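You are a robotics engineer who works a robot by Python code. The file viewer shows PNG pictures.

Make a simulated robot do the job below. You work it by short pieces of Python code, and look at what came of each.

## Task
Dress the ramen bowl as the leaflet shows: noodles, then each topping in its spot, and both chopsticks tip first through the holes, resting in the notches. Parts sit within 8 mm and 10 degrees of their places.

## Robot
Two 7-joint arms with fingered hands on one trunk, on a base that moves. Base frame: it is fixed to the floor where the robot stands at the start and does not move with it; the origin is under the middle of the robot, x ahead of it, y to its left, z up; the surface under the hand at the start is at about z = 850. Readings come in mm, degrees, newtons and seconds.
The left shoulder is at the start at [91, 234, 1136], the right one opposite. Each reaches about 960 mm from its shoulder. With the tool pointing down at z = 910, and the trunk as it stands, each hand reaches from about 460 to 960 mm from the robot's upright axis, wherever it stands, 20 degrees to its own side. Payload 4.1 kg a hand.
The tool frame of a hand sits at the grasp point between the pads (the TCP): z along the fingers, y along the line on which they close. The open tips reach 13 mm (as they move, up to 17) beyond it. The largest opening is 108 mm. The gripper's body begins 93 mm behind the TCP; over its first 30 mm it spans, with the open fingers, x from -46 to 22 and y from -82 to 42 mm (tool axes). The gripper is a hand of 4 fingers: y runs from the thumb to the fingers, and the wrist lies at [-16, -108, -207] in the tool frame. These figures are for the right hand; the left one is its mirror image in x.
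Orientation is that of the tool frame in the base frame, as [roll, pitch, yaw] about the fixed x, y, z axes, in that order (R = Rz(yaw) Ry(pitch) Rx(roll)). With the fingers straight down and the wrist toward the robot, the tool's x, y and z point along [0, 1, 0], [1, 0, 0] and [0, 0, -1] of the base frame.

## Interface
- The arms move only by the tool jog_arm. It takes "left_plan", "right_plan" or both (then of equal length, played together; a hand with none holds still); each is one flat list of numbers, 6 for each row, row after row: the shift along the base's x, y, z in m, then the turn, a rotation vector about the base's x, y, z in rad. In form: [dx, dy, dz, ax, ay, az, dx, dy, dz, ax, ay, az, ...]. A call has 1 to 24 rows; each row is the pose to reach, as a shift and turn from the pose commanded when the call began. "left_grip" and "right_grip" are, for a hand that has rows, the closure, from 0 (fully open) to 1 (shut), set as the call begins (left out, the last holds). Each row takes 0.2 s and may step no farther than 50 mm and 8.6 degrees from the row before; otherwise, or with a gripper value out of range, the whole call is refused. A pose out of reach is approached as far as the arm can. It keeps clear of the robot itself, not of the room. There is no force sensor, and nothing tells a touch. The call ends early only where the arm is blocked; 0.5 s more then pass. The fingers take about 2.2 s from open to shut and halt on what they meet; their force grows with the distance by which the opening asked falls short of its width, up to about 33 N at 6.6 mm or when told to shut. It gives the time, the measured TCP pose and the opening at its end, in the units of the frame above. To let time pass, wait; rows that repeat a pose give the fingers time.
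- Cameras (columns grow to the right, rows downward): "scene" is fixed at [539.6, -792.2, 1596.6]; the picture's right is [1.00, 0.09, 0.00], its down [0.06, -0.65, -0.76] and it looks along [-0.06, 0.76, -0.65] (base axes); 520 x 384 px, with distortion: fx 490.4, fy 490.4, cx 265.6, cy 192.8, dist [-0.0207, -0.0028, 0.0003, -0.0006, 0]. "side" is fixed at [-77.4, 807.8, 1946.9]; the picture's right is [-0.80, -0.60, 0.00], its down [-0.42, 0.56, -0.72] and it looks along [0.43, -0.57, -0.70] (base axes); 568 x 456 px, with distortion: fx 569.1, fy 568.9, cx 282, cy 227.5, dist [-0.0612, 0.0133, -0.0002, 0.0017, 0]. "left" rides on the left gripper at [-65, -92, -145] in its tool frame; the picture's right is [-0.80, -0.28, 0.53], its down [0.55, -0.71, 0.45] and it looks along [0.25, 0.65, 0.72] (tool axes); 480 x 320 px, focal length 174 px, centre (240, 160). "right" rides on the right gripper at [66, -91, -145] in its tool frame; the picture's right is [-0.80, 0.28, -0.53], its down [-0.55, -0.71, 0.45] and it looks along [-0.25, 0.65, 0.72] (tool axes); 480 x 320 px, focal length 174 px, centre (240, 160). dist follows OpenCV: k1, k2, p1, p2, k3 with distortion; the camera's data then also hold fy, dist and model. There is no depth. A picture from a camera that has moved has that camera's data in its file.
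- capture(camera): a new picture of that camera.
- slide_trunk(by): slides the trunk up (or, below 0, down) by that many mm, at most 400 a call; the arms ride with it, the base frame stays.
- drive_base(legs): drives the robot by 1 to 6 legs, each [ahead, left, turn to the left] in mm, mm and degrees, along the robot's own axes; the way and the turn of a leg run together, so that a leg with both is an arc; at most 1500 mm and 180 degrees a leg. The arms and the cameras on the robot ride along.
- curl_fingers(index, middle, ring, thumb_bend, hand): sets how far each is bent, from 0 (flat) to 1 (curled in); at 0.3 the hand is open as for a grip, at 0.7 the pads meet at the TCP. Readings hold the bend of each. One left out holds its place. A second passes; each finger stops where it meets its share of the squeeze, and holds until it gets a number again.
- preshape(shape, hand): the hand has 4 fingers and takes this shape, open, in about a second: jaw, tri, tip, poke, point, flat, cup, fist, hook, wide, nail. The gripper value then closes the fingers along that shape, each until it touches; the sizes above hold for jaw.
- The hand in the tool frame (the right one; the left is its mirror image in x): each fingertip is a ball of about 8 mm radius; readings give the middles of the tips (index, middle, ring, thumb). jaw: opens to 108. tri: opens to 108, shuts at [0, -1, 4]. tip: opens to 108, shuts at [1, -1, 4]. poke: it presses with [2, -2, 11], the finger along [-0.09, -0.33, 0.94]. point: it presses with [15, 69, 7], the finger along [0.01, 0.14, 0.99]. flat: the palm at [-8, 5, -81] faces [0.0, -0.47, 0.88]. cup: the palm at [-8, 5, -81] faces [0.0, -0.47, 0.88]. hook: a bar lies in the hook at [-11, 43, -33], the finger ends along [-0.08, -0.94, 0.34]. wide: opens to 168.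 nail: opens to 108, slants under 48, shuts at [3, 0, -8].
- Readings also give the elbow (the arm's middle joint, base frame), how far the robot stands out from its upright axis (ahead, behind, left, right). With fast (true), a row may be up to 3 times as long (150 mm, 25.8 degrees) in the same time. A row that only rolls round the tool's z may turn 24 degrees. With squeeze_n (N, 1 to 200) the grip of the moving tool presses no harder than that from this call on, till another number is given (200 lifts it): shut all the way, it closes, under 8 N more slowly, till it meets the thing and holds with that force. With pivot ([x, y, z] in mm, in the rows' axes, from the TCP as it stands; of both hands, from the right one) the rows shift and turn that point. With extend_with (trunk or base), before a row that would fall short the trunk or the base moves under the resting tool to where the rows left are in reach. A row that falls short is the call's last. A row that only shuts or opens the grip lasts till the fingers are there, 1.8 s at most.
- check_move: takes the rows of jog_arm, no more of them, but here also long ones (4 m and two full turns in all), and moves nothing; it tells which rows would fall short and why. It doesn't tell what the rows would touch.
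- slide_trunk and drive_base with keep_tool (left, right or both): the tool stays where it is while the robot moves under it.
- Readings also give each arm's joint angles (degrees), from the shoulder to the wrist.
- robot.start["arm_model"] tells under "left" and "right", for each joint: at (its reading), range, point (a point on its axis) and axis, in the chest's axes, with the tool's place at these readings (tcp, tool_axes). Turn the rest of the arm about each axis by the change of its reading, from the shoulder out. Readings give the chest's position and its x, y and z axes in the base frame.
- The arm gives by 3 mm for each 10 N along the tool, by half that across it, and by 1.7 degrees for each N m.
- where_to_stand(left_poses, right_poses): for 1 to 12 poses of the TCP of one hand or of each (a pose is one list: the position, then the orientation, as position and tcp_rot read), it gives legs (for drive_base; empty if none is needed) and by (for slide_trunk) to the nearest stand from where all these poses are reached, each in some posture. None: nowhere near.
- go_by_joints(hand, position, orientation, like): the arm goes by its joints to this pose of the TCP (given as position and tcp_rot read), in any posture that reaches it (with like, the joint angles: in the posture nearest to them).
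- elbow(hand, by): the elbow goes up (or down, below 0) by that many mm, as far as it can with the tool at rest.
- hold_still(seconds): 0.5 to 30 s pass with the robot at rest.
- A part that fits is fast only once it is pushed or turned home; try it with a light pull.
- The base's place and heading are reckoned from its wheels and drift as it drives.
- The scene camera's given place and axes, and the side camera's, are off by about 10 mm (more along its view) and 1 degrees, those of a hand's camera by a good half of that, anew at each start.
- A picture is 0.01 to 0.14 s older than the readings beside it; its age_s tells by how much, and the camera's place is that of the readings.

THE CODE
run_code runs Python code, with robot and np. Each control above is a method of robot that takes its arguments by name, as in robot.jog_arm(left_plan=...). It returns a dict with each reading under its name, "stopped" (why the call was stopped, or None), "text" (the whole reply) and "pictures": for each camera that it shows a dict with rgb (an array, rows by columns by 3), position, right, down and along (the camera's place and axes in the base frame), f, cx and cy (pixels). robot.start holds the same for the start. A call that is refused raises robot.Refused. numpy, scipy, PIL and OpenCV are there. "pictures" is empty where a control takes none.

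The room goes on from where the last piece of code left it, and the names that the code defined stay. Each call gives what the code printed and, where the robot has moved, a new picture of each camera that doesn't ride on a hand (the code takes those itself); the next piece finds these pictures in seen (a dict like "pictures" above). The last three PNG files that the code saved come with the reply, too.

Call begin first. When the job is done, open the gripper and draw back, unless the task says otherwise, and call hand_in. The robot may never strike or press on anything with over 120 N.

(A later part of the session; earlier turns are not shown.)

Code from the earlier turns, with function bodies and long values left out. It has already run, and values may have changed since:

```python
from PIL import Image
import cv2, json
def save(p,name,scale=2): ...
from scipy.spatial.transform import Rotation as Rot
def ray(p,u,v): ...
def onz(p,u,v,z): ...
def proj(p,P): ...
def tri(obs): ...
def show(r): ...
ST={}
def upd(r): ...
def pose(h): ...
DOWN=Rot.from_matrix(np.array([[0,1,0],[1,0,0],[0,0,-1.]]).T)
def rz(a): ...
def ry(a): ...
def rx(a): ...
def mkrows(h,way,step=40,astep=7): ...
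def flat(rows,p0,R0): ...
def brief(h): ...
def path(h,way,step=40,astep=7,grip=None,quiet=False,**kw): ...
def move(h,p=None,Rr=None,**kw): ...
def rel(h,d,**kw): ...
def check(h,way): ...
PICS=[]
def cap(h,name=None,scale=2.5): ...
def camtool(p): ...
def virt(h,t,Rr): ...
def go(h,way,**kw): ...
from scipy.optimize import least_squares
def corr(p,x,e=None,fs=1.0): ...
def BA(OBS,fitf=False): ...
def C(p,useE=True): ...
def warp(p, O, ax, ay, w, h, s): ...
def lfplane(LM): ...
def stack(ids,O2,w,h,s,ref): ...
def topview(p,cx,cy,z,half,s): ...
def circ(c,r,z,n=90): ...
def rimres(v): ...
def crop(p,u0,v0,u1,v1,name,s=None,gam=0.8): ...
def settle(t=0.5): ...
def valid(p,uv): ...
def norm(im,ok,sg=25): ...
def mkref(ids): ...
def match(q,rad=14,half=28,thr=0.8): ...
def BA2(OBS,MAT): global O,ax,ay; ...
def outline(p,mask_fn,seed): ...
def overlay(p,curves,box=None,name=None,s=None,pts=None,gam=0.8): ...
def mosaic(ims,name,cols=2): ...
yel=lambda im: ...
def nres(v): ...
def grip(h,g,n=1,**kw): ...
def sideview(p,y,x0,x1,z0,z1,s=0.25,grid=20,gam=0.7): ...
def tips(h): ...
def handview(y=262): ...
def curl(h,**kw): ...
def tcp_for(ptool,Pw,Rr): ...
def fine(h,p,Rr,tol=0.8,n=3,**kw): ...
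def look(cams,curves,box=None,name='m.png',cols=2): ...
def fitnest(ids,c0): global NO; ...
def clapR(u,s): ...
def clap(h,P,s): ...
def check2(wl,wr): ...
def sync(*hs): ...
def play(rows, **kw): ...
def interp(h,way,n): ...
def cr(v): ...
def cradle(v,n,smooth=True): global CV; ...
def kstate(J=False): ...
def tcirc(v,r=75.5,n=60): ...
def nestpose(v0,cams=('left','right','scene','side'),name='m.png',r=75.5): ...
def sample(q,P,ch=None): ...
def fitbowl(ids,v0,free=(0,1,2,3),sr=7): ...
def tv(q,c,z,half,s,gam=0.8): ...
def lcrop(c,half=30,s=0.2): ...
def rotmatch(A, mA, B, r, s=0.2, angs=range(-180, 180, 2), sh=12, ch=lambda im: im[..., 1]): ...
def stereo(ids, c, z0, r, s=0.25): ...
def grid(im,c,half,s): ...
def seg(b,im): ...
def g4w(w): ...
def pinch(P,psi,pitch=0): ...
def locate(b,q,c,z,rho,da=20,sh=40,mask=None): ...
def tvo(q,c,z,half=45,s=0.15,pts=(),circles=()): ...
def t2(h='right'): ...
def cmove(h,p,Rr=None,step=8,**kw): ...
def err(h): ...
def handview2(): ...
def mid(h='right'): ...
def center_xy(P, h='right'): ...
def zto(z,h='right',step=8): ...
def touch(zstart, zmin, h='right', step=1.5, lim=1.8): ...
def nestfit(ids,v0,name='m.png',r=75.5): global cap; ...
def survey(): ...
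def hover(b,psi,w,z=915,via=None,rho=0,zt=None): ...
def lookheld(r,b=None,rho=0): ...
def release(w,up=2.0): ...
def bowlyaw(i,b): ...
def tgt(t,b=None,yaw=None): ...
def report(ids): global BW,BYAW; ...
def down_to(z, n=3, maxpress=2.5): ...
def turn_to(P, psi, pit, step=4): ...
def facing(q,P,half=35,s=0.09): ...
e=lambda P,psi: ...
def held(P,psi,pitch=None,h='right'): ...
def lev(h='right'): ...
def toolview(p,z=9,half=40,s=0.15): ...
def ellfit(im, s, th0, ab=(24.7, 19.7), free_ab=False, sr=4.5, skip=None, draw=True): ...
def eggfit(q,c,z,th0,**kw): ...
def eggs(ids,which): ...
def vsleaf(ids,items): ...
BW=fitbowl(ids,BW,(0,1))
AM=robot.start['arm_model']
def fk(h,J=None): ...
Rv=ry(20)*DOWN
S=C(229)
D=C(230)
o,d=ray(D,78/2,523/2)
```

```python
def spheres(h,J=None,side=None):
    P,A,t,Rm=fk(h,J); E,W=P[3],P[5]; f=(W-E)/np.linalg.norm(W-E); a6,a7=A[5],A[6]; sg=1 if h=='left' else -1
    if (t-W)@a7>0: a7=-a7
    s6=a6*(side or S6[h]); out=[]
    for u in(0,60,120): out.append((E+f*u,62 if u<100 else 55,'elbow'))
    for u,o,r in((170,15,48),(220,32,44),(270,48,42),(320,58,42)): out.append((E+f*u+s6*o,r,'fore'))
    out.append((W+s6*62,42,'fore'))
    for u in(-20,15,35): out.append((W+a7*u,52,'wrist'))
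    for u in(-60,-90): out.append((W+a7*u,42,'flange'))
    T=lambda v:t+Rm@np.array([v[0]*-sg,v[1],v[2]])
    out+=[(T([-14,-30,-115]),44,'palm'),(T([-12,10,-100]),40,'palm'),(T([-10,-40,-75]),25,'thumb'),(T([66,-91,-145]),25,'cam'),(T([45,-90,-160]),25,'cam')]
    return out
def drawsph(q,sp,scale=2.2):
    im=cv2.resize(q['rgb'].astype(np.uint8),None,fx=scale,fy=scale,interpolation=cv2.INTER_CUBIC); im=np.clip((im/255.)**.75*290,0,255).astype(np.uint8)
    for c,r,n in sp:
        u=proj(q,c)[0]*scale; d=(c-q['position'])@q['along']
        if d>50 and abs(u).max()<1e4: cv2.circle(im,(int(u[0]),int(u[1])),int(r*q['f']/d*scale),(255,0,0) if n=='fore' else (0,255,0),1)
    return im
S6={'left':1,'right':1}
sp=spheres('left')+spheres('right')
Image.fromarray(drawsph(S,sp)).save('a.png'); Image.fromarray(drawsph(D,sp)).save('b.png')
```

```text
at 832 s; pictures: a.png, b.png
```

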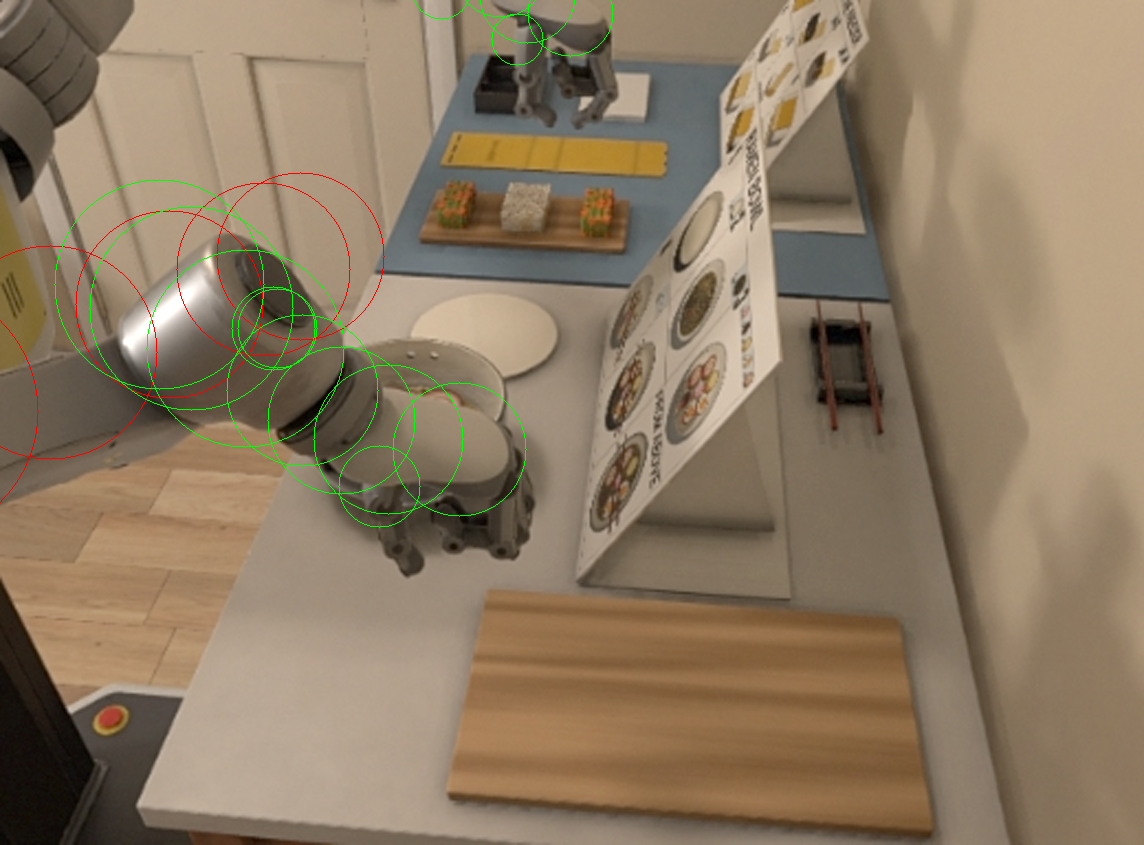

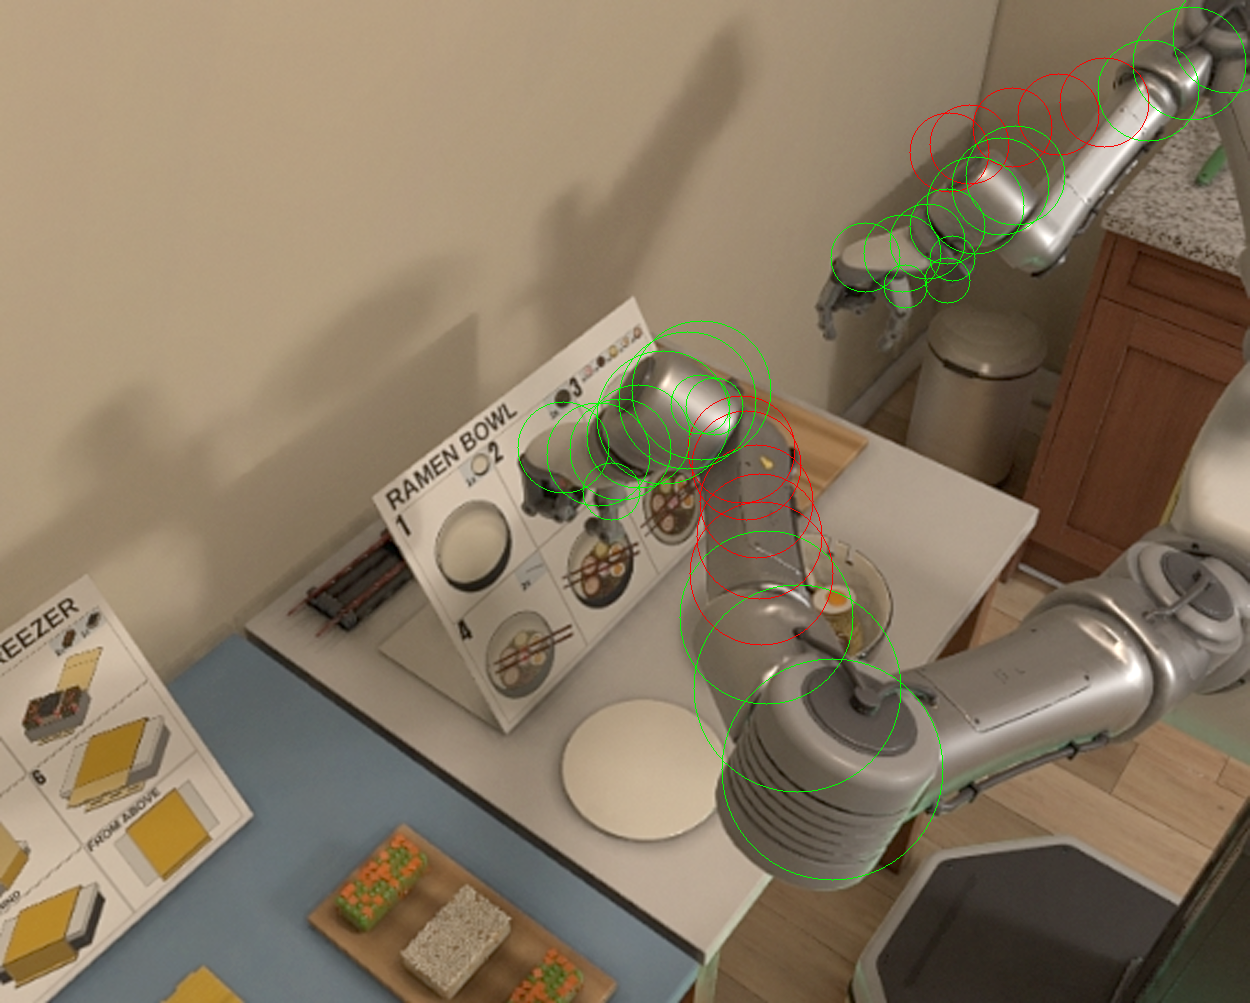

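```python
S6={'left':1,'right':-1}
def fk(h,J=None,chest=None):
    m=AM[h]; J=ST[h+'_joint angles'] if J is None else J
    R_=np.eye(3); t_=np.zeros(3); P=[];A=[]
    for p,a,j,j0 in zip(m['point'],m['axis'],J,m['at']):
        p=np.array(p);a=np.array(a)/np.linalg.norm(a); P.append(R_@p+t_); A.append(R_@a)
        Q=Rot.from_rotvec(a*np.radians(j-j0)).as_matrix(); t_=t_+R_@(p-Q@p); R_=R_@Q
    if chest is None: Cx=np.array(ST['chest axes']).T; c=np.array(ST['chest position'])
    else: Cx=rz(chest[3]).as_matrix(); c=np.array(chest[:3],float)
    return np.array(P)@Cx.T+c, np.array(A)@Cx.T, Cx@(R_@np.array(m['tcp'])+t_)+c, Cx@R_@np.array(m['tool_axes']).T
def spheres(h,J=None,chest=None):
    P,A,t,Rm=fk(h,J,chest); E,W=P[3],P[5]; f=(W-E)/np.linalg.norm(W-E); a6,a7=A[5],A[6]; sg=1 if h=='left' else -1
    if (t-W)@a7>0: a7=-a7
    s6=a6*S6[h]; out=[]
    for u in(0,60,120): out.append((E+f*u,66 if u<100 else 55,'elbow'))
    for u,o,r in((170,22,46),(215,42,42),(260,58,40),(305,68,40)): out.append((E+f*u+s6*o,r,'fore'))
    out.append((W+s6*72,42,'fore'))
    for u in(-15,25): out.append((W+s6*u,52,'wrist'))
    for u in(-45,-75): out.append((W+a7*u,42,'flange'))
    T=lambda v:t+Rm@np.array([v[0]*-sg,v[1],v[2]])
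    out+=[(T([-14,-30,-115]),44,'palm'),(T([-12,10,-100]),40,'palm'),(T([-10,-40,-75]),25,'thumb'),(T([66,-91,-145]),25,'cam'),(T([45,-90,-160]),25,'cam'),(T([-28,30,-38]),13,'ring'),(T([-5,45,-40]),14,'pip')]
    return out
def drect(c,O_,u,v):
    d=c-O_; a=np.clip(d@u/(u@u),0,1); b=np.clip(d@v/(v@v),0,1); return np.linalg.norm(d-a*u-b*v)
OBS={'leaf':(np.array([481,-140,852.]),np.array([0,420,0.]),np.array([151,0,263.])),'nleaf':(np.array([617,508,852.]),np.array([0,420,0.]),np.array([151,0,263.])),
     'wall':(np.array([822,-1000,0.]),np.array([0,2500,0.]),np.array([0,0,2500.])),'table':(np.array([175,-390,850.]),np.array([0,1500,0.]),np.array([650,0,0.])),
     'food':(np.array([270,430,905.]),np.array([0,200,0.]),np.array([260,0,0.])),'gusset':(np.array([560,200,852.]),np.array([100,0,0.]),np.array([0,0,150.]))}
def clear(h,J=None,chest=None):
    sp=spheres(h,J,chest); return {k:min((round(drect(c,*o)-r),n) for c,r,n in sp) for k,o in OBS.items()}
def ik(h,t,Rr,J0,chest=None,j=None):
    lo,hi=np.array(AM[h]['range']).T; M=Rr.as_matrix()
    def r(J):
        P,A,tt,Rm=fk(h,J,chest); e=[*(tt-t),*(Rot.from_matrix(Rm@M.T).as_rotvec()*200)]
        return e+([(P[3][2]-j)*.05] if j is not None else list((J-J0)*.002))
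    s=least_squares(r,np.clip(J0,lo+2.1,hi-2.1),bounds=(lo+2,hi-2),max_nfev=60); return s.x,np.linalg.norm(s.fun[:6])
HR=lambda rho,beta,psi=0:rz(psi)*ry(beta)*rx(-rho)*DOWN
J0=np.array([90,40,-90,70,60,-40,70.])
for ch in ([5,0,1195,0],[5,0,1330,0]):
  for x,y,rho,beta in [(729,185,40,25),(729,185,50,10),(729,185,60,0),(729,230,45,0),(729,230,40,15),(777,185,40,15),(777,185,50,0),(777,230,45,0)]:
    for ez in(ch[2]-100,ch[2]+30):
        J,e=ik('left',np.array([x,y,872.]),HR(rho,beta),J0,ch,ez); c=clear('left',J,ch); print(ch[2],(x,y,rho,beta),'e',round(e,1),J.round(0),'elb',fk('left',J,ch)[0][3].round(0),c['leaf'],c['nleaf'][0],c['wall'],c['table'])
```

```text
1195 (729, 185, 40, 25) e 0.0 [ 56.  50. -57.  81.  89. -54.  55.] elb [ 379.  463. 1095.] (-24, 'fore') 116 (15, 'palm') (6, 'ring')
1195 (729, 185, 40, 25) e 0.0 [  82.   53. -101.   79.  126.  -31.   42.] elb [ 418.  438. 1225.] (-27, 'fore') 115 (15, 'palm') (6, 'ring')
1195 (729, 185, 50, 10) e 0.0 [ 52.  56. -63.  90.  88. -28.  55.] elb [ 345.  501. 1095.] (-17, 'fore') 98 (31, 'pip') (7, 'ring')
1195 (729, 185, 50, 10) e 0.0 [  81.   56. -104.   83.  156.  -11.    9.] elb [ 402.  460. 1225.] (-3, 'fore') 100 (31, 'pip') (7, 'ring')
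1195 (729, 185, 60, 0) e 0.0 [ 53.  58. -83.  83.  26.  12. 118.] elb [ 338.  508. 1095.] (37, 'cam') 88 (34, 'pip') (4, 'ring')
1195 (729, 185, 60, 0) e 0.0 [  84.   53. -128.   90.   94.   32.   75.] elb [ 412.  446. 1225.] (9, 'fore') 81 (34, 'pip') (4, 'ring')
1195 (729, 230, 45, 0) e 0.0 [ 48.  60. -62.  93.  79. -21.  53.] elb [ 318.  525. 1095.] (11, 'fore') 75 (34, 'pip') (16, 'ring')
1195 (729, 230, 45, 0) e 0.7 [ 67.  64. -97.  92.  66.  -0.  79.] elb [ 352.  516. 1177.] (27, 'fore') 77 (34, 'pip') (16, 'ring')
1195 (729, 230, 40, 15) e 0.0 [ 52.  56. -56.  86.  86. -45.  50.] elb [ 346.  500. 1095.] (1, 'fore') 77 (26, 'palm') (12, 'ring')
1195 (729, 230, 40, 15) e 0.0 [  80.   59. -101.   85.  121.  -21.   39.] elb [ 390.  476. 1225.] (0, 'fore') 77 (26, 'palm') (12, 'ring')
1195 (777, 185, 40, 15) e 0.0 [ 58.  47. -59.  75.  88. -45.  48.] elb [ 391.  447. 1095.] (-9, 'fore') 114 (-22, 'palm') (12, 'ring')
1195 (777, 185, 40, 15) e 0.0 [  84.   48. -106.   71.  136.  -23.   29.] elb [ 433.  411. 1225.] (-20, 'fore') 113 (-22, 'palm') (12, 'ring')
1195 (777, 185, 50, 0) e 0.0 [ 57.  52. -81.  65. -17.  18. 156.] elb [ 371.  473. 1095.] (61, 'wrist') 84 (-14, 'pip') (12, 'ring')
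1195 (777, 185, 50, 0) e 0.0 [  85.   50. -126.   81.   88.   20.   79.] elb [ 425.  425. 1225.] (6, 'fore') 94 (-14, 'pip') (12, 'ring')
1195 (777, 230, 45, 0) e 0.0 [ 55.  54. -75.  61. -33.  24. 166.] elb [ 361.  485. 1095.] (69, 'cam') 38 (-14, 'pip') (16, 'ring')
1195 (777, 230, 45, 0) e 0.0 [  84.   54. -124.   80.   76.   17.   86.] elb [ 410.  449. 1225.] (43, 'fore') 64 (-14, 'pip') (16, 'ring')
1330 (729, 185, 40, 25) e 0.0 [ 63.  43. -85.  63. 114. -34.  36.] elb [ 412.  413. 1230.] (-25, 'fore') 115 (15, 'palm') (6, 'ring')
1330 (729, 185, 40, 25) e 0.4 [  77.   37. -115.   54.  162.  -28.    9.] elb [ 449.  361. 1287.] (-11, 'fore') 116 (15, 'palm') (7, 'ring')
1330 (729, 185, 50, 10) e 0.0 [  63.   46. -110.   69.   49.   16.  108.] elb [ 396.  440. 1230.] (20, 'fore') 106 (31, 'pip') (7, 'ring')
1330 (729, 185, 50, 10) e 0.3 [  80.   36. -145.   72.   94.   34.   89.] elb [ 451.  360. 1295.] (1, 'fore') 102 (31, 'pip') (7, 'ring')
1330 (729, 185, 60, 0) e 0.0 [  66.   42. -122.   68.   83.   36.   81.] elb [ 410.  416. 1230.] (13, 'fore') 82 (34, 'pip') (4, 'ring')
1330 (729, 185, 60, 0) e 0.5 [  75.   34. -145.   68.  101.   50.   82.] elb [ 443.  361. 1256.] (11, 'fore') 82 (34, 'pip') (4, 'ring')
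1330 (729, 230, 45, 0) e 0.0 [  59.   52. -101.   75.   70.   11.   72.] elb [ 373.  471. 1230.] (21, 'fore') 77 (34, 'pip') (16, 'ring')
1330 (729, 230, 45, 0) e 0.2 [  80.   39. -145.   75.  104.   37.   68.] elb [ 444.  380. 1302.] (18, 'fore') 76 (34, 'pip') (16, 'ring')
1330 (729, 230, 40, 15) e 0.0 [ 59.  49. -84.  70. 112. -24.  30.] elb [ 386.  454. 1230.] (2, 'fore') 77 (26, 'palm') (12, 'ring')
1330 (729, 230, 40, 15) e 0.3 [  73.   45. -109.   61.  162.  -20.   -3.] elb [ 427.  412. 1285.] (13, 'fore') 81 (26, 'palm') (12, 'ring')
1330 (777, 185, 40, 15) e 0.0 [ 66.  38. -89.  52. 127. -27.  19.] elb [ 428.  380. 1230.] (-26, 'fore') 113 (-22, 'palm') (12, 'ring')
1330 (777, 185, 40, 15) e 0.5 [  73.   34. -108.   44.  162.  -27.   -1.] elb [ 448.  347. 1259.] (-7, 'fore') 115 (-22, 'palm') (12, 'ring')
1330 (777, 185, 50, 0) e 0.0 [  67.   39. -121.   59.   75.   26.   87.] elb [ 423.  391. 1230.] (9, 'fore') 96 (-14, 'pip') (12, 'ring')
1330 (777, 185, 50, 0) e 0.5 [  76.   31. -145.   60.   98.   39.   85.] elb [ 450.  340. 1259.] (2, 'fore') 96 (-14, 'pip') (12, 'ring')
1330 (777, 230, 45, 0) e 0.0 [  65.   43. -117.   59.   62.   23.   93.] elb [ 410.  417. 1230.] (46, 'fore') 65 (-14, 'pip') (16, 'ring')
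1330 (777, 230, 45, 0) e 0.5 [  76.   35. -145.   60.   93.   36.   84.] elb [ 445.  362. 1268.] (32, 'fore') 64 (-14, 'pip') (16, 'ring')
at 832 s; pictures: none, as the robot has not moved
```

```python
for ch in ([-128,170,1120,0],[-128,230,1200,0]):
  for x,y,rho,beta in [(729,185,60,0),(729,185,65,-10),(729,215,55,0),(729,235,50,-5),(777,185,62,-20),(777,215,55,-20),(777,235,50,-20),(777,295,45,-25)]:
    for ez in(ch[2]-60,ch[2]+60):
        J,e=ik('left',np.array([x,y,872.]),HR(rho,beta),J0,ch,ez); c=clear('left',J,ch); print(ch[1:3],(x,y,rho,beta),'e',round(e,1),J.round(0),'elb',fk('left',J,ch)[0][3].round(0),c['leaf'],c['nleaf'][0],c['wall'],c['table'],c['food'][0])
```

```text
[170, 1120] (729, 185, 60, 0) e 0.0 [ 73.  33. -74.  59. 117. -16.  34.] elb [ 321.  507. 1060.] (4, 'fore') 80 (34, 'pip') (4, 'ring') 66
[170, 1120] (729, 185, 60, 0) e 0.4 [ 82.  32. -90.  50. 162. -17.   3.] elb [ 333.  483. 1106.] (22, 'fore') 84 (34, 'pip') (4, 'ring') 61
[170, 1120] (729, 185, 65, -10) e 0.0 [ 75.  33. -98.  60.  72.  18.  88.] elb [ 321.  507. 1060.] (31, 'fore') 73 (37, 'pip') (5, 'ring') 19
[170, 1120] (729, 185, 65, -10) e 0.2 [  93.   21. -145.   59.  112.   43.   90.] elb [ 343.  415. 1139.] (27, 'fore') 74 (37, 'pip') (5, 'fore') 37
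[170, 1120] (729, 215, 55, 0) e 0.0 [ 72.  36. -73.  62. 105. -19.  43.] elb [ 315.  527. 1060.] (19, 'fore') 62 (34, 'pip') (8, 'ring') 70
[170, 1120] (729, 215, 55, 0) e 0.3 [ 85.  34. -96.  52. 162. -17.   5.] elb [ 332.  494. 1127.] (32, 'fore') 66 (34, 'pip') (8, 'ring') 61
[170, 1120] (729, 235, 50, -5) e 0.0 [ 71.  39. -75.  67.  89. -16.  53.] elb [ 307.  547. 1060.] (28, 'fore') 59 (36, 'pip') (15, 'ring') 60
[170, 1120] (729, 235, 50, -5) e 0.2 [  86.   37. -100.   57.  162.  -11.    1.] elb [ 329.  507. 1142.] (29, 'cam') 62 (36, 'pip') (15, 'ring') 55
[170, 1120] (777, 185, 62, -20) e 0.1 [  82.   14. -145.   32.  103.   42.   97.] elb [ 333.  392. 1052.] (34, 'fore') 74 (-6, 'pip') (-25, 'fore') 34
[170, 1120] (777, 185, 62, -20) e 1.6 [  83.   15. -145.   34.  105.   42.   95.] elb [ 335.  393. 1061.] (32, 'fore') 74 (-5, 'pip') (-22, 'fore') 37
[170, 1120] (777, 215, 55, -20) e 0.0 [  77.   28. -106.   46.   72.   22.   85.] elb [ 329.  471. 1060.] (54, 'fore') 55 (-5, 'pip') (4, 'fore') 17
[170, 1120] (777, 215, 55, -20) e 0.6 [  88.   19. -145.   45.  109.   38.   85.] elb [ 341.  412. 1106.] (46, 'fore') 56 (-4, 'pip') (5, 'fore') 36
[170, 1120] (777, 235, 50, -20) e 0.0 [ 75.  32. -97.  51.  66.  13.  80.] elb [ 323.  498. 1060.] (57, 'cam') 48 (-4, 'pip') (20, 'fore') 15
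[170, 1120] (777, 235, 50, -20) e 0.3 [  91.   22. -145.   51.  112.   35.   78.] elb [ 343.  421. 1130.] (49, 'fore') 48 (-4, 'pip') (22, 'fore') 36
[170, 1120] (777, 295, 45, -25) e 0.0 [ 72.  38. -90.  57.  75.   9.  60.] elb [ 309.  542. 1060.] (76, 'cam') 6 (1, 'pip') (22, 'thumb') 2
[170, 1120] (777, 295, 45, -25) e 0.2 [  92.   27. -145.   56.  115.   37.   67.] elb [ 340.  453. 1145.] (76, 'cam') 8 (1, 'pip') (22, 'thumb') 8
[230, 1200] (729, 185, 60, 0) e 0.0 [  83.   12. -141.   42.   95.   30.  108.] elb [ 334.  436. 1140.] (37, 'cam') 86 (34, 'pip') (4, 'ring') 43
[230, 1200] (729, 185, 60, 0) e 1.0 [  85.   11. -145.   43.  100.   31.  108.] elb [ 334.  429. 1145.] (35, 'fore') 87 (35, 'pip') (4, 'ring') 45
[230, 1200] (729, 185, 65, -10) e 0.3 [  80.    9. -145.   38.  110.   40.   95.] elb [ 327.  424. 1115.] (30, 'fore') 75 (37, 'pip') (0, 'fore') 37
[230, 1200] (729, 185, 65, -10) e 1.3 [  81.   10. -145.   39.  111.   40.   94.] elb [ 328.  424. 1119.] (29, 'fore') 75 (38, 'pip') (2, 'fore') 36
[230, 1200] (729, 215, 55, 0) e 0.0 [  80.   21. -121.   47.   73.   18.  108.] elb [ 334.  491. 1140.] (35, 'cam') 70 (34, 'pip') (8, 'ring') 29
[230, 1200] (729, 215, 55, 0) e 0.6 [  87.   15. -145.   48.   99.   29.  104.] elb [ 339.  446. 1170.] (34, 'cam') 70 (34, 'pip') (8, 'ring') 36
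[230, 1200] (729, 235, 50, -5) e 0.0 [  77.   27. -106.   55.   83.    7.   79.] elb [ 330.  525. 1140.] (29, 'cam') 62 (36, 'pip') (15, 'ring') 50
[230, 1200] (729, 235, 50, -5) e 0.4 [  90.   17. -145.   54.  110.   28.   87.] elb [ 342.  450. 1192.] (28, 'cam') 64 (36, 'pip') (15, 'ring') 40
[230, 1200] (777, 185, 62, -20) e 22.7 [  72.    7. -124.   21.   90.   31.   89.] elb [ 307.  414. 1063.] (20, 'fore') 83 (12, 'pip') (-4, 'fore') 43
[230, 1200] (777, 185, 62, -20) e 22.8 [  73.    7. -125.   22.   92.   31.   88.] elb [ 308.  415. 1066.] (19, 'fore') 83 (12, 'pip') (-3, 'fore') 44
[230, 1200] (777, 215, 55, -20) e 9.6 [  73.    9. -130.   22.   91.   30.   90.] elb [ 312.  427. 1072.] (45, 'fore') 63 (3, 'pip') (4, 'fore') 28
[230, 1200] (777, 215, 55, -20) e 9.8 [  74.    9. -132.   24.   95.   30.   88.] elb [ 315.  427. 1077.] (43, 'fore') 62 (3, 'pip') (6, 'fore') 30
[230, 1200] (777, 235, 50, -20) e 1.6 [  76.   10. -137.   26.   98.   29.   87.] elb [ 320.  435. 1089.] (55, 'cam') 50 (-2, 'pip') (14, 'fore') 25
[230, 1200] (777, 235, 50, -20) e 2.9 [  78.   11. -140.   29.  104.   30.   83.] elb [ 324.  435. 1101.] (53, 'fore') 51 (-1, 'pip') (18, 'fore') 29
[230, 1200] (777, 295, 45, -25) e 0.0 [  81.   16. -143.   40.  116.   34.   66.] elb [ 334.  466. 1135.] (76, 'cam') 8 (1, 'pip') (22, 'thumb') 6
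[230, 1200] (777, 295, 45, -25) e 1.0 [  82.   16. -145.   40.  119.   35.   67.] elb [ 334.  462. 1138.] (75, 'cam') 9 (1, 'pip') (22, 'thumb') 7
at 832 s; pictures: none, as the robot has not moved
```

```python
r=upd(robot.drive_base(legs=[[-2,313,0]])); print(r['stopped'],ST['robot x, y, heading'],ST['chest position'],pose('left')[0],pose('right')[0]); settle()
sp=spheres('left')+spheres('right')
Image.fromarray(drawsph(C(cap('side')),sp,2)).save('b.png')
cap('left','l.png'); cap('right','r.png')
```

```text
None [-124.9, 176.0, -0.1] [-123.6, 179.6, 1195.6] [ 438.1  516.7 1130.5] [ 418.1   16.8 1059.4]
pic 231 side
pic 232 left
pic 233 right
at 835 s; pictures: scene, side, b.png, l.png, r.png
```

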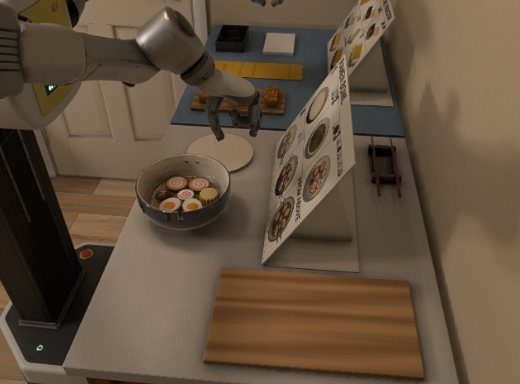

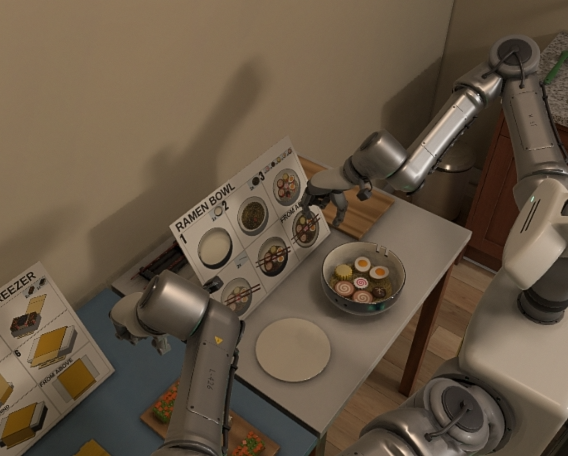

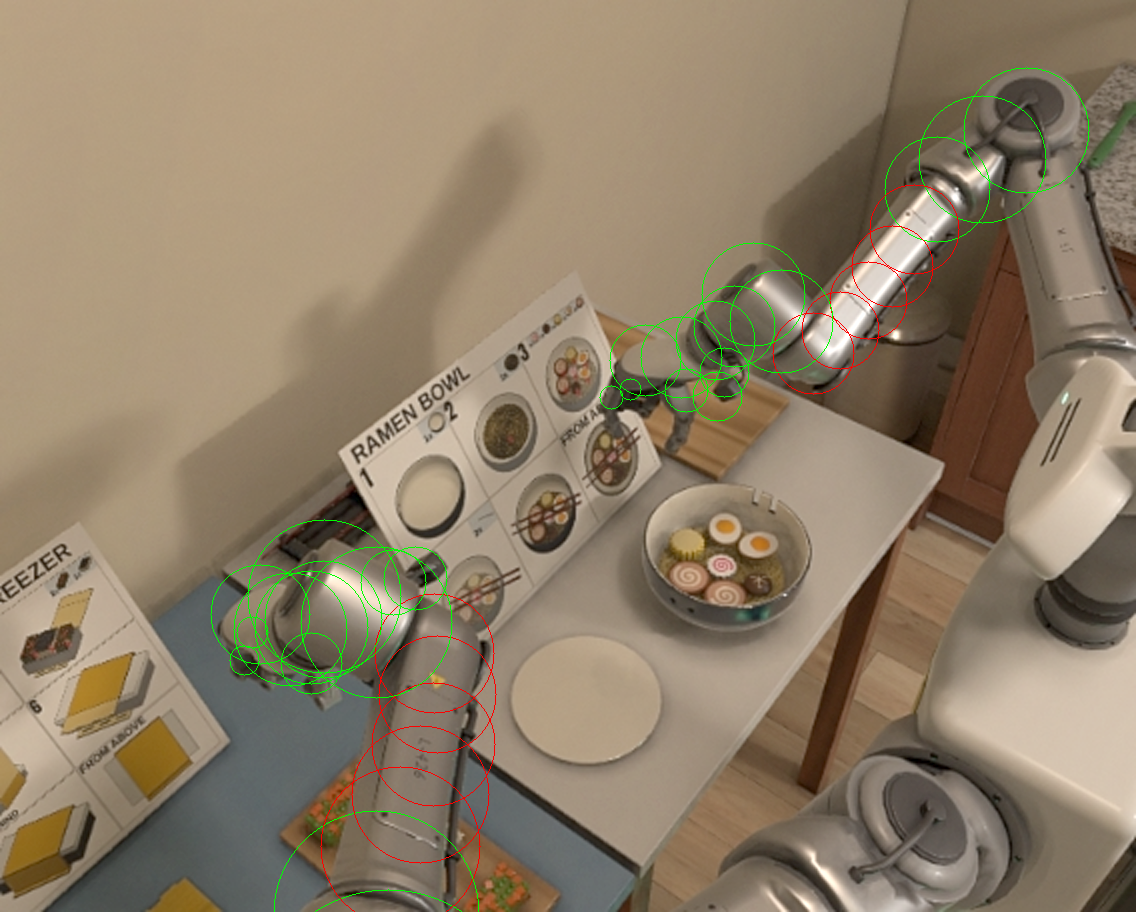

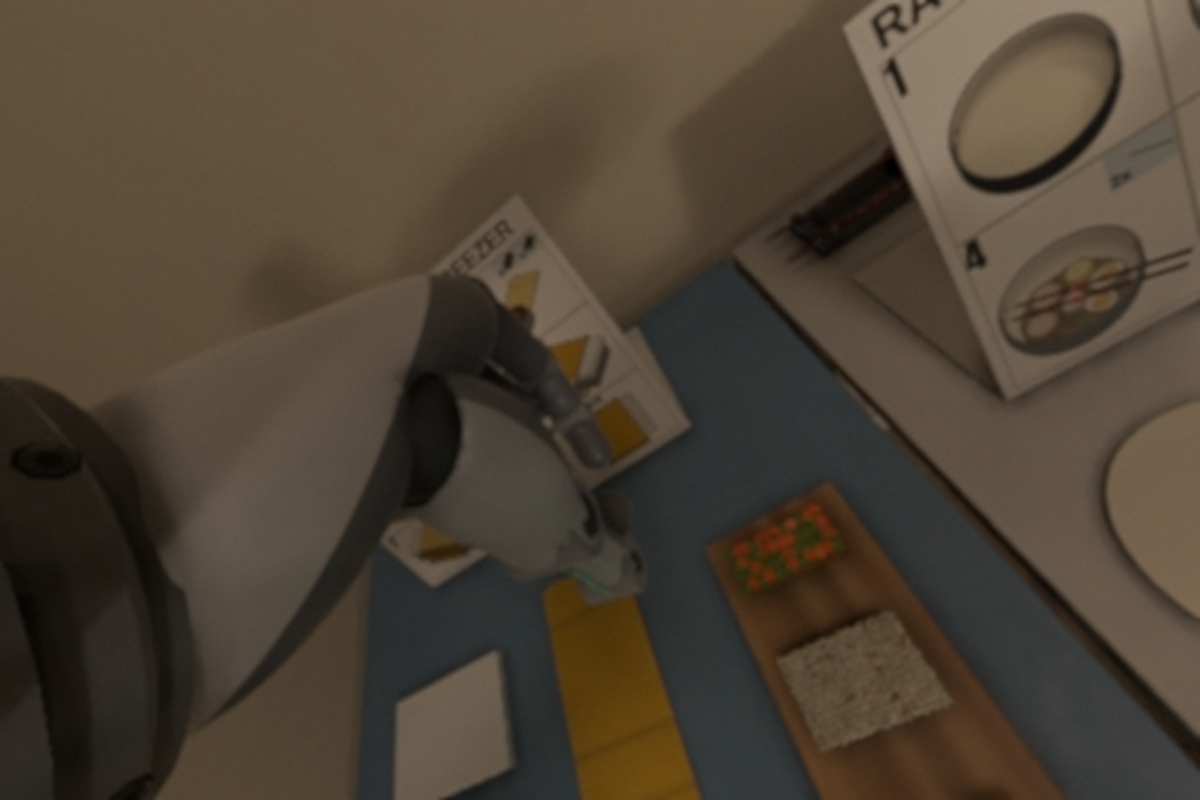

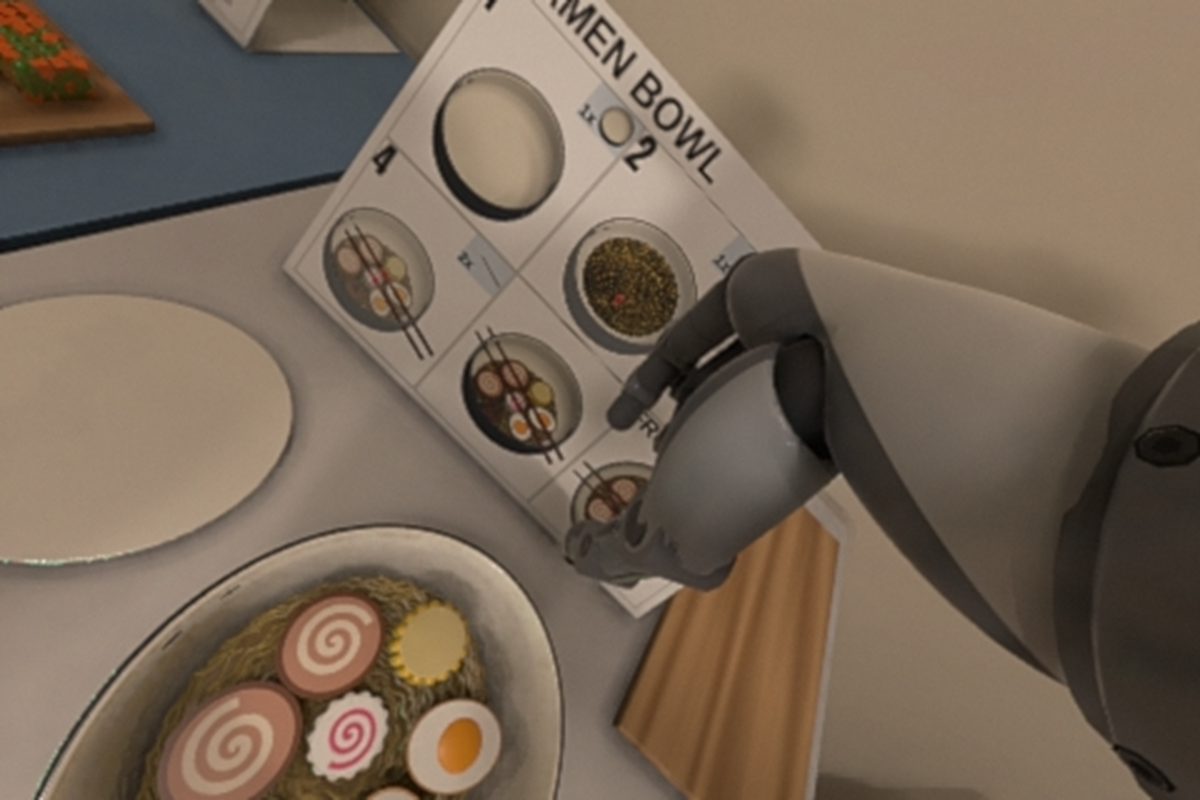

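```python
b=fitbowl([233],BW,(0,1),sr=12); b=fitbowl([233],b,(0,1)); DB=np.r_[b[:2]-BW[:2],0]; print('frame shift',DB); BW=b
for k in OBS: OBS[k]=(OBS[k][0]+DB,)+OBS[k][1:]
def state(h='left'):
    t,Q=pose(h); print(h,t.round(1),'J',np.round(ST[h+'_joint angles']),'elb',np.round(ST[h+'_elbow']),'chest',ST['chest position'][2],{k:v for k,v in clear(h).items() if v[0]<90})
def preview(h,way,n=4):
    J=np.array(ST[h+'_joint angles']); p0,R0=pose(h)
    for p,Rr in way:
        p=np.array(p,float); rv=(Rr*R0.inv()).as_rotvec(); worst={}
        for i in range(1,n+1):
            J,e=ik(h,p0+(p-p0)*i/n,Rot.from_rotvec(rv*i/n)*R0,J)
            for k,v in clear(h,J).items(): worst[k]=min(worst.get(k,(999,'')),v)
        print('  preview',p.round(0),'e',round(e,1),J.round(0),{k:v for k,v in worst.items() if v[0]<90}); p0,R0=p,Rr
    print(check(h,way).split('\n')[0])
upd(robot.preshape(shape='tip',hand='left')); grip('left',g4w(22),3)
way=[([540,450,1080],HR(25,0)),([640,380,1020],HR(45,0)),([710,330,960],HR(50,0))]
preview('left',way)
go('left',way[:1],quiet=True); state()
go('left',way[1:2],quiet=True); settle(); state(); cap('left','l.png')
```

```text
bowl [305.3  -1.1  97.2 943. ] 48 0.01
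bowl [305.3  -1.1  97.2 943. ] 49 0.0
frame shift [0.563 3.824 0.   ]
left grip 0.7747747747747747 w 24.7 [0.61, 0.93, 0.95, 0.61] [[-0.3, 19.2, 3.9], [8.8, -4.5, -51.2], [27.0, -7.9, -59.8], [1.3, -21.4, 2.4]] 
  preview [ 540.  450. 1080.] e 0.0 [  97.   84. -101.  116.   78.  -32.   71.] {}
  preview [ 640.  380. 1020.] e 0.0 [ 82.  67. -91.  94.  99. -16.  57.] {'nleaf': (61, 'palm')}
  preview [710. 330. 960.] e 0.0 [ 72.  49. -75.  71. 111. -22.  37.] {'nleaf': (45, 'palm'), 'wall': (54, 'pip')}
every row is in reach
left [ 541.6  450.6 1079.3] J [  98.   84. -102.  117.   78.  -32.   72.] elb [ 143.  728. 1332.] chest 1194.1 {}
left [ 639.4  379.6 1018.8] J [ 84.  67. -95.  96.  97. -13.  59.] elb [ 234.  679. 1269.] chest 1196.2 {'nleaf': (65, 'palm')}
pic 234 left
at 843 s; pictures: scene, side, l.png
```

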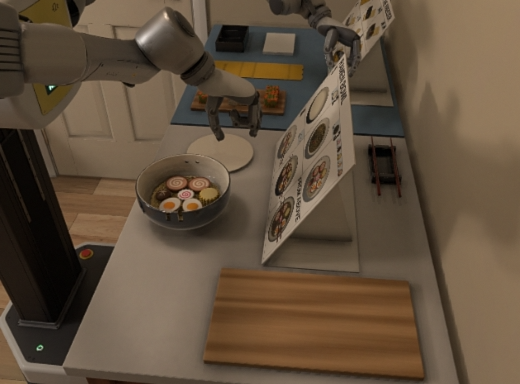

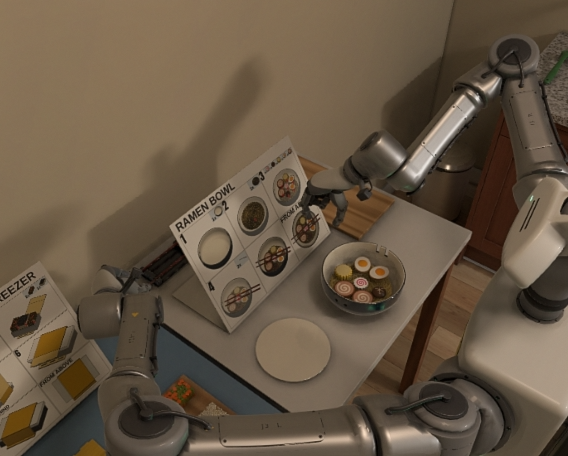

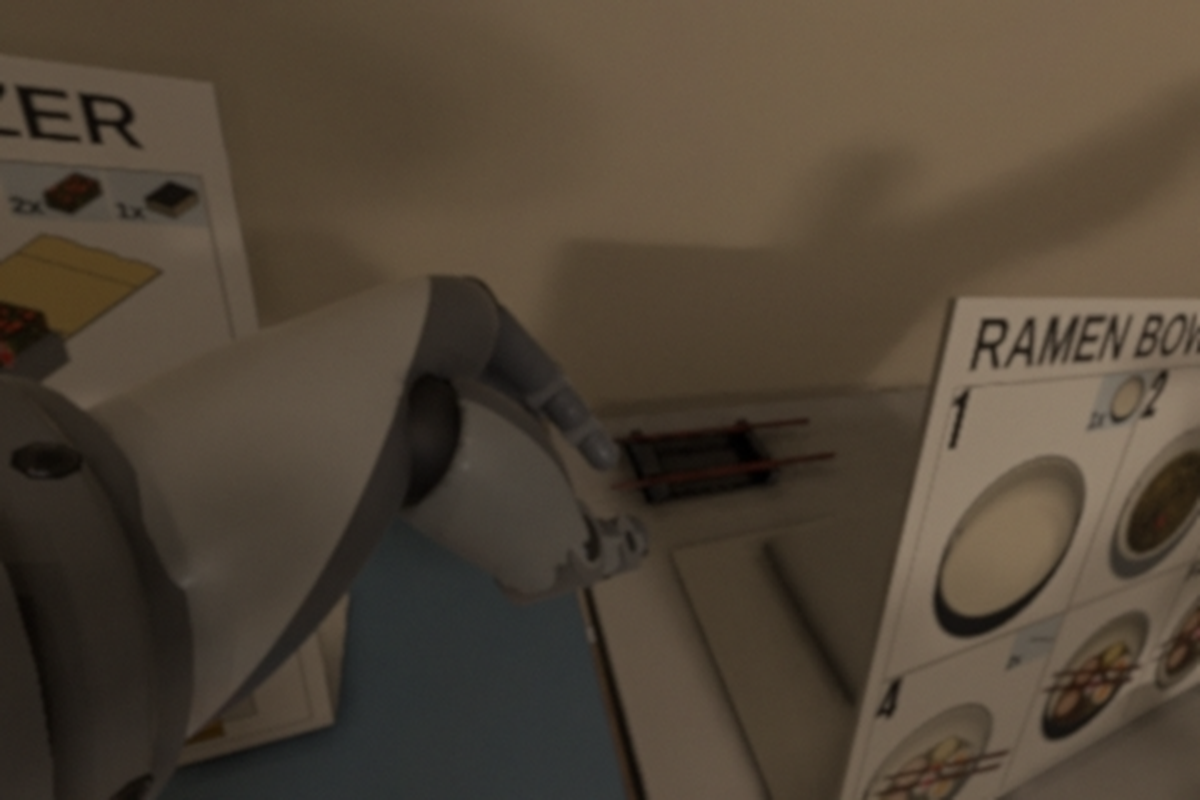

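```python
way=[([710,330,960],HR(50,0)),([725,260,925],HR(52,0))]
preview('left',way)
go('left',way[:1],quiet=True); settle(); state(); cap('left','a.png')
c=clear('left')
go('left',way[1:2],step=20,quiet=True); settle(); state(); cap('left','b.png')
Image.fromarray(drawsph(C(cap('side')),spheres('left'),2.6)[450:1100,0:800]).save('c.png')
```

```text
preview [710. 330. 960.] e 0.0 [ 72.  50. -77.  72. 111. -21.  37.] {'nleaf': (45, 'palm'), 'wall': (54, 'pip')}
  preview [725. 260. 925.] e 0.0 [ 72.  40. -78.  65. 110. -17.  39.] {'leaf': (31, 'cam'), 'nleaf': (54, 'wrist'), 'wall': (39, 'pip'), 'table': (63, 'ring')}
every row is in reach
left [712.1 330.2 960.3] J [ 73.  51. -78.  74. 110. -20.  40.] elb [ 288.  616. 1182.] chest 1196.2 {'leaf': (89, 'cam'), 'nleaf': (48, 'palm'), 'wall': (56, 'pip')}
pic 235 left
left [722.9 261.3 926. ] J [ 73.  42. -81.  68. 108. -15.  43.] elb [ 313.  563. 1155.] chest 1193.2 {'leaf': (30, 'cam'), 'nleaf': (61, 'wrist'), 'wall': (44, 'pip'), 'table': (67, 'ring')}
pic 236 left
pic 237 side
at 848 s; pictures: scene, side, a.png, b.png, c.png
```

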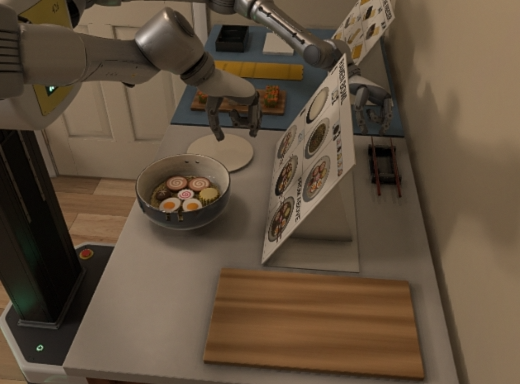

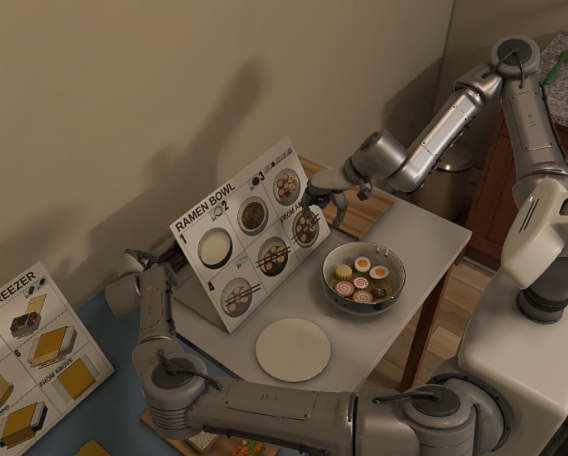

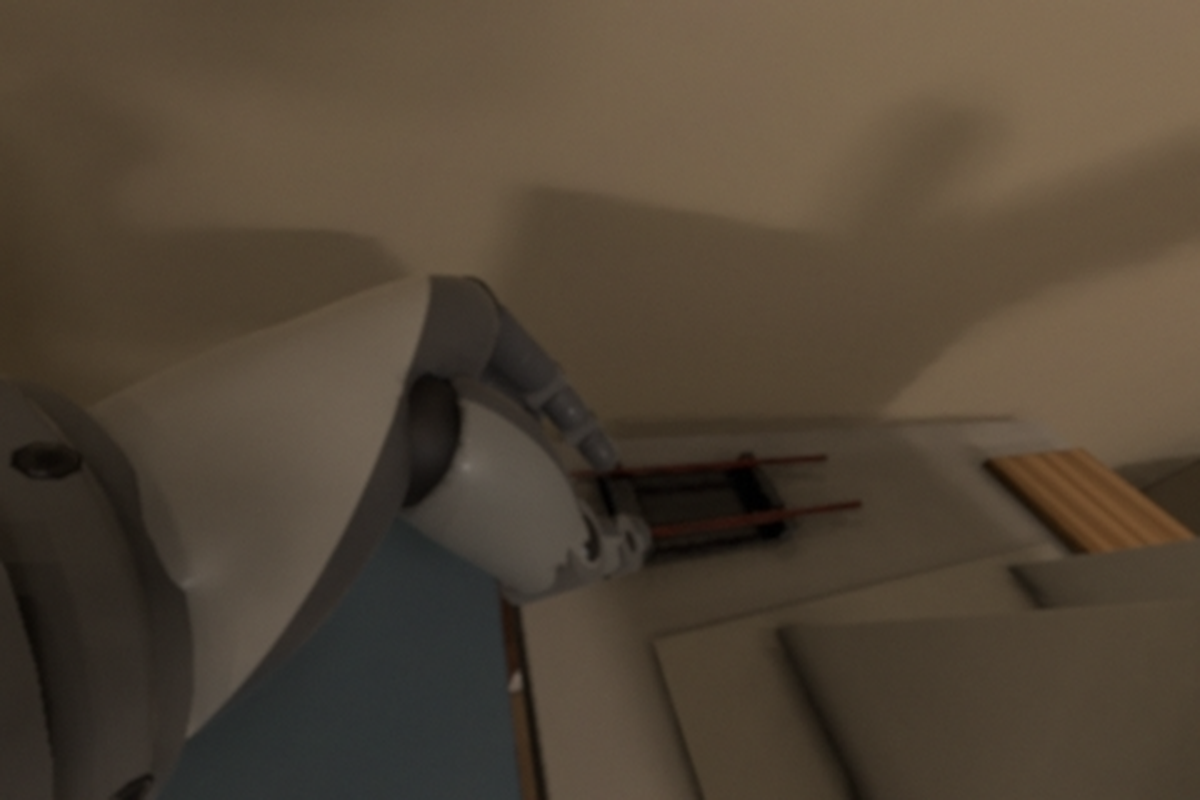

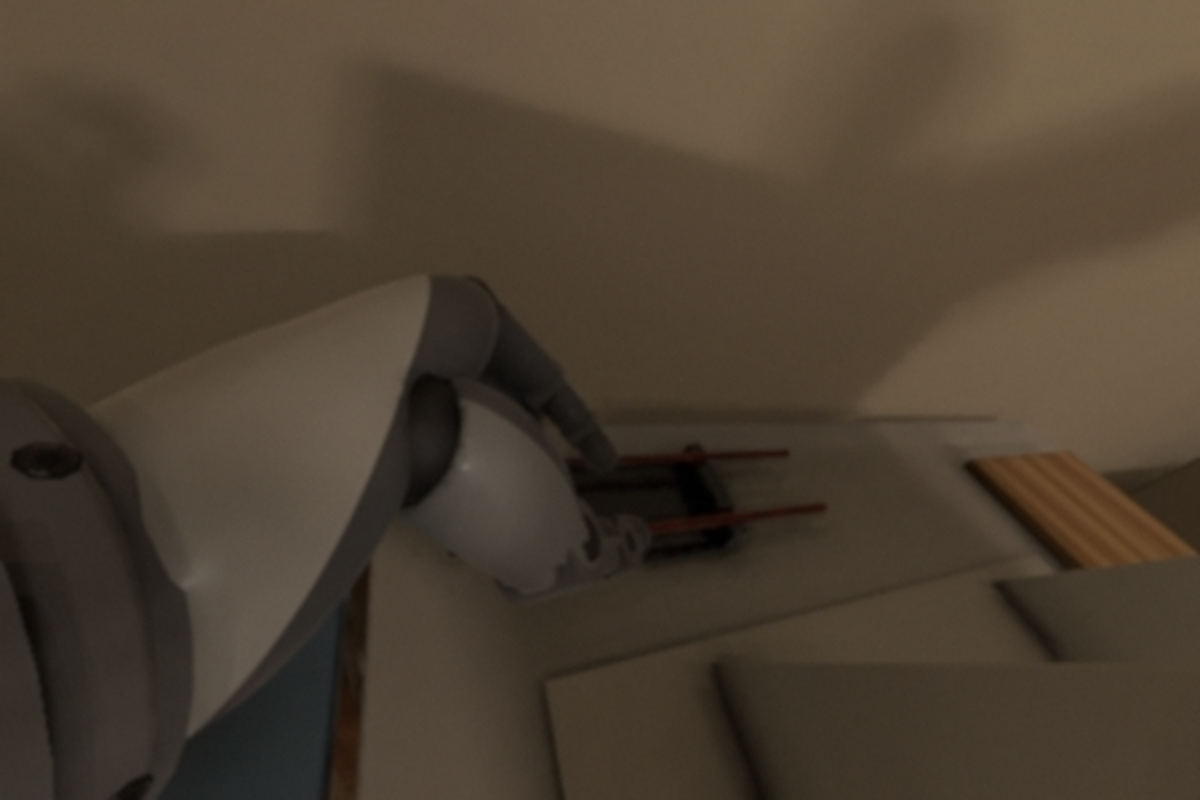

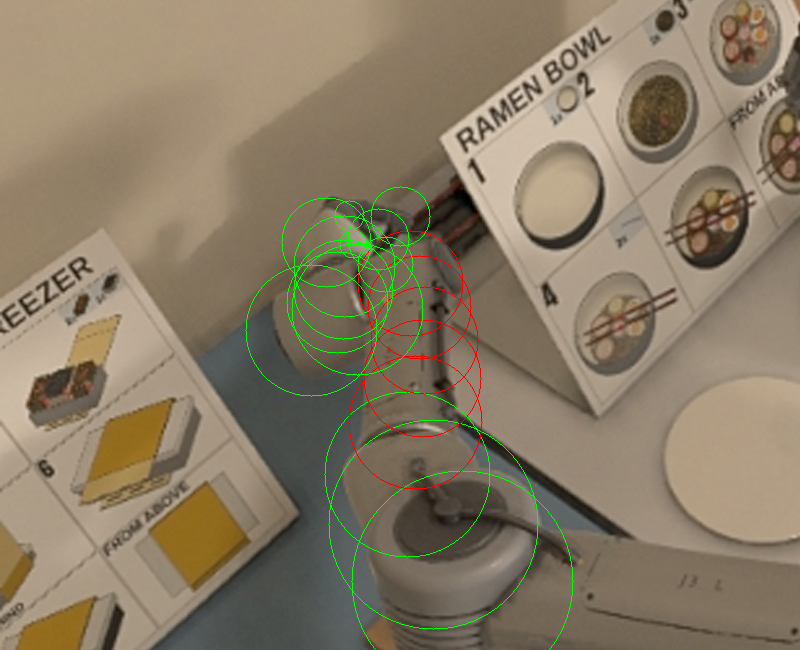

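```python
s=2.5; L=[C(i) for i in(234,235,236)]
for n,uv in [('A handle',[(834,455),(860,504),(825,508)]),('B handle',[(808,421),(826,458),(789,454)]),('B post',[(741,421),(746,455),(694,448)]),('plate corner',[(673,551),(654,640),(546,682)]),('gusset',[(767,543),(780,630),(716,662)])]:
    X,r=tri([(q,u/s,v/s) for q,(u,v) in zip(L,uv)]); print(n,X.round(1),np.round(r,1))
print('A tip',[onz(L[0],613/s,488/s,z).round(1) for z in(868,872)])
print('table back edge',[onz(q,u/s,v/s,850).round(0) for q,u,v in((L[1],700,434),(L[1],1000,420),(L[2],700,424),(L[2],980,421))])
print('wall shadow corner',tri([(L[0],568/s,241/s),(L[1],530/s,187/s),(L[2],378/s,63/s)]),tri([(L[0],868/s,383/s),(L[1],882/s,413/s),(L[2],857/s,412/s)]))
p=cap('scene'); Sq=C(p)
ims=[overlay(Sq,[t2('left'),np.array([[729,73,872],[729,314,868],[777,73,872],[777,314,868]])],box=(340,90,430,210))]
ims+=[tvo(q,[753,200],872,half=130,s=0.35) for q in L]
mosaic(ims,'m.png',2)
```

```text
A handle [732.8  74.9 869.5] [0.6 1.4 0.8]
B handle [778.2  75.1 870.9] [0.6 1.2 0.6]
B post [787.1 156.5 871.2] [0.2 0.9 0.7]
plate corner [676.1 279.9 856.5] [1.2 1.3 0.9]
gusset [666.  195.3 855.9] [1.1 0.5 1.4]
A tip [array([732.6, 314.8, 868. ]), array([730.1, 316.4, 872. ])]
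table back edge [array([829., 169., 850.]), array([ 831., -298.,  850.]), array([827., 120., 850.]), array([ 827., -284.,  850.])]
wall shadow corner (array([ 847.576,  347.798, 1026.65 ]), [np.float64(0.36710481487439706), np.float64(0.27485639145791785), np.float64(0.2548920516096384)]) (array([ 863.602, -124.234,  830.096]), [np.float64(0.7650052458148666), np.float64(2.1690056805042754), np.float64(2.5784350129093316)])
pic 238 scene
at 848 s; pictures: m.png
```

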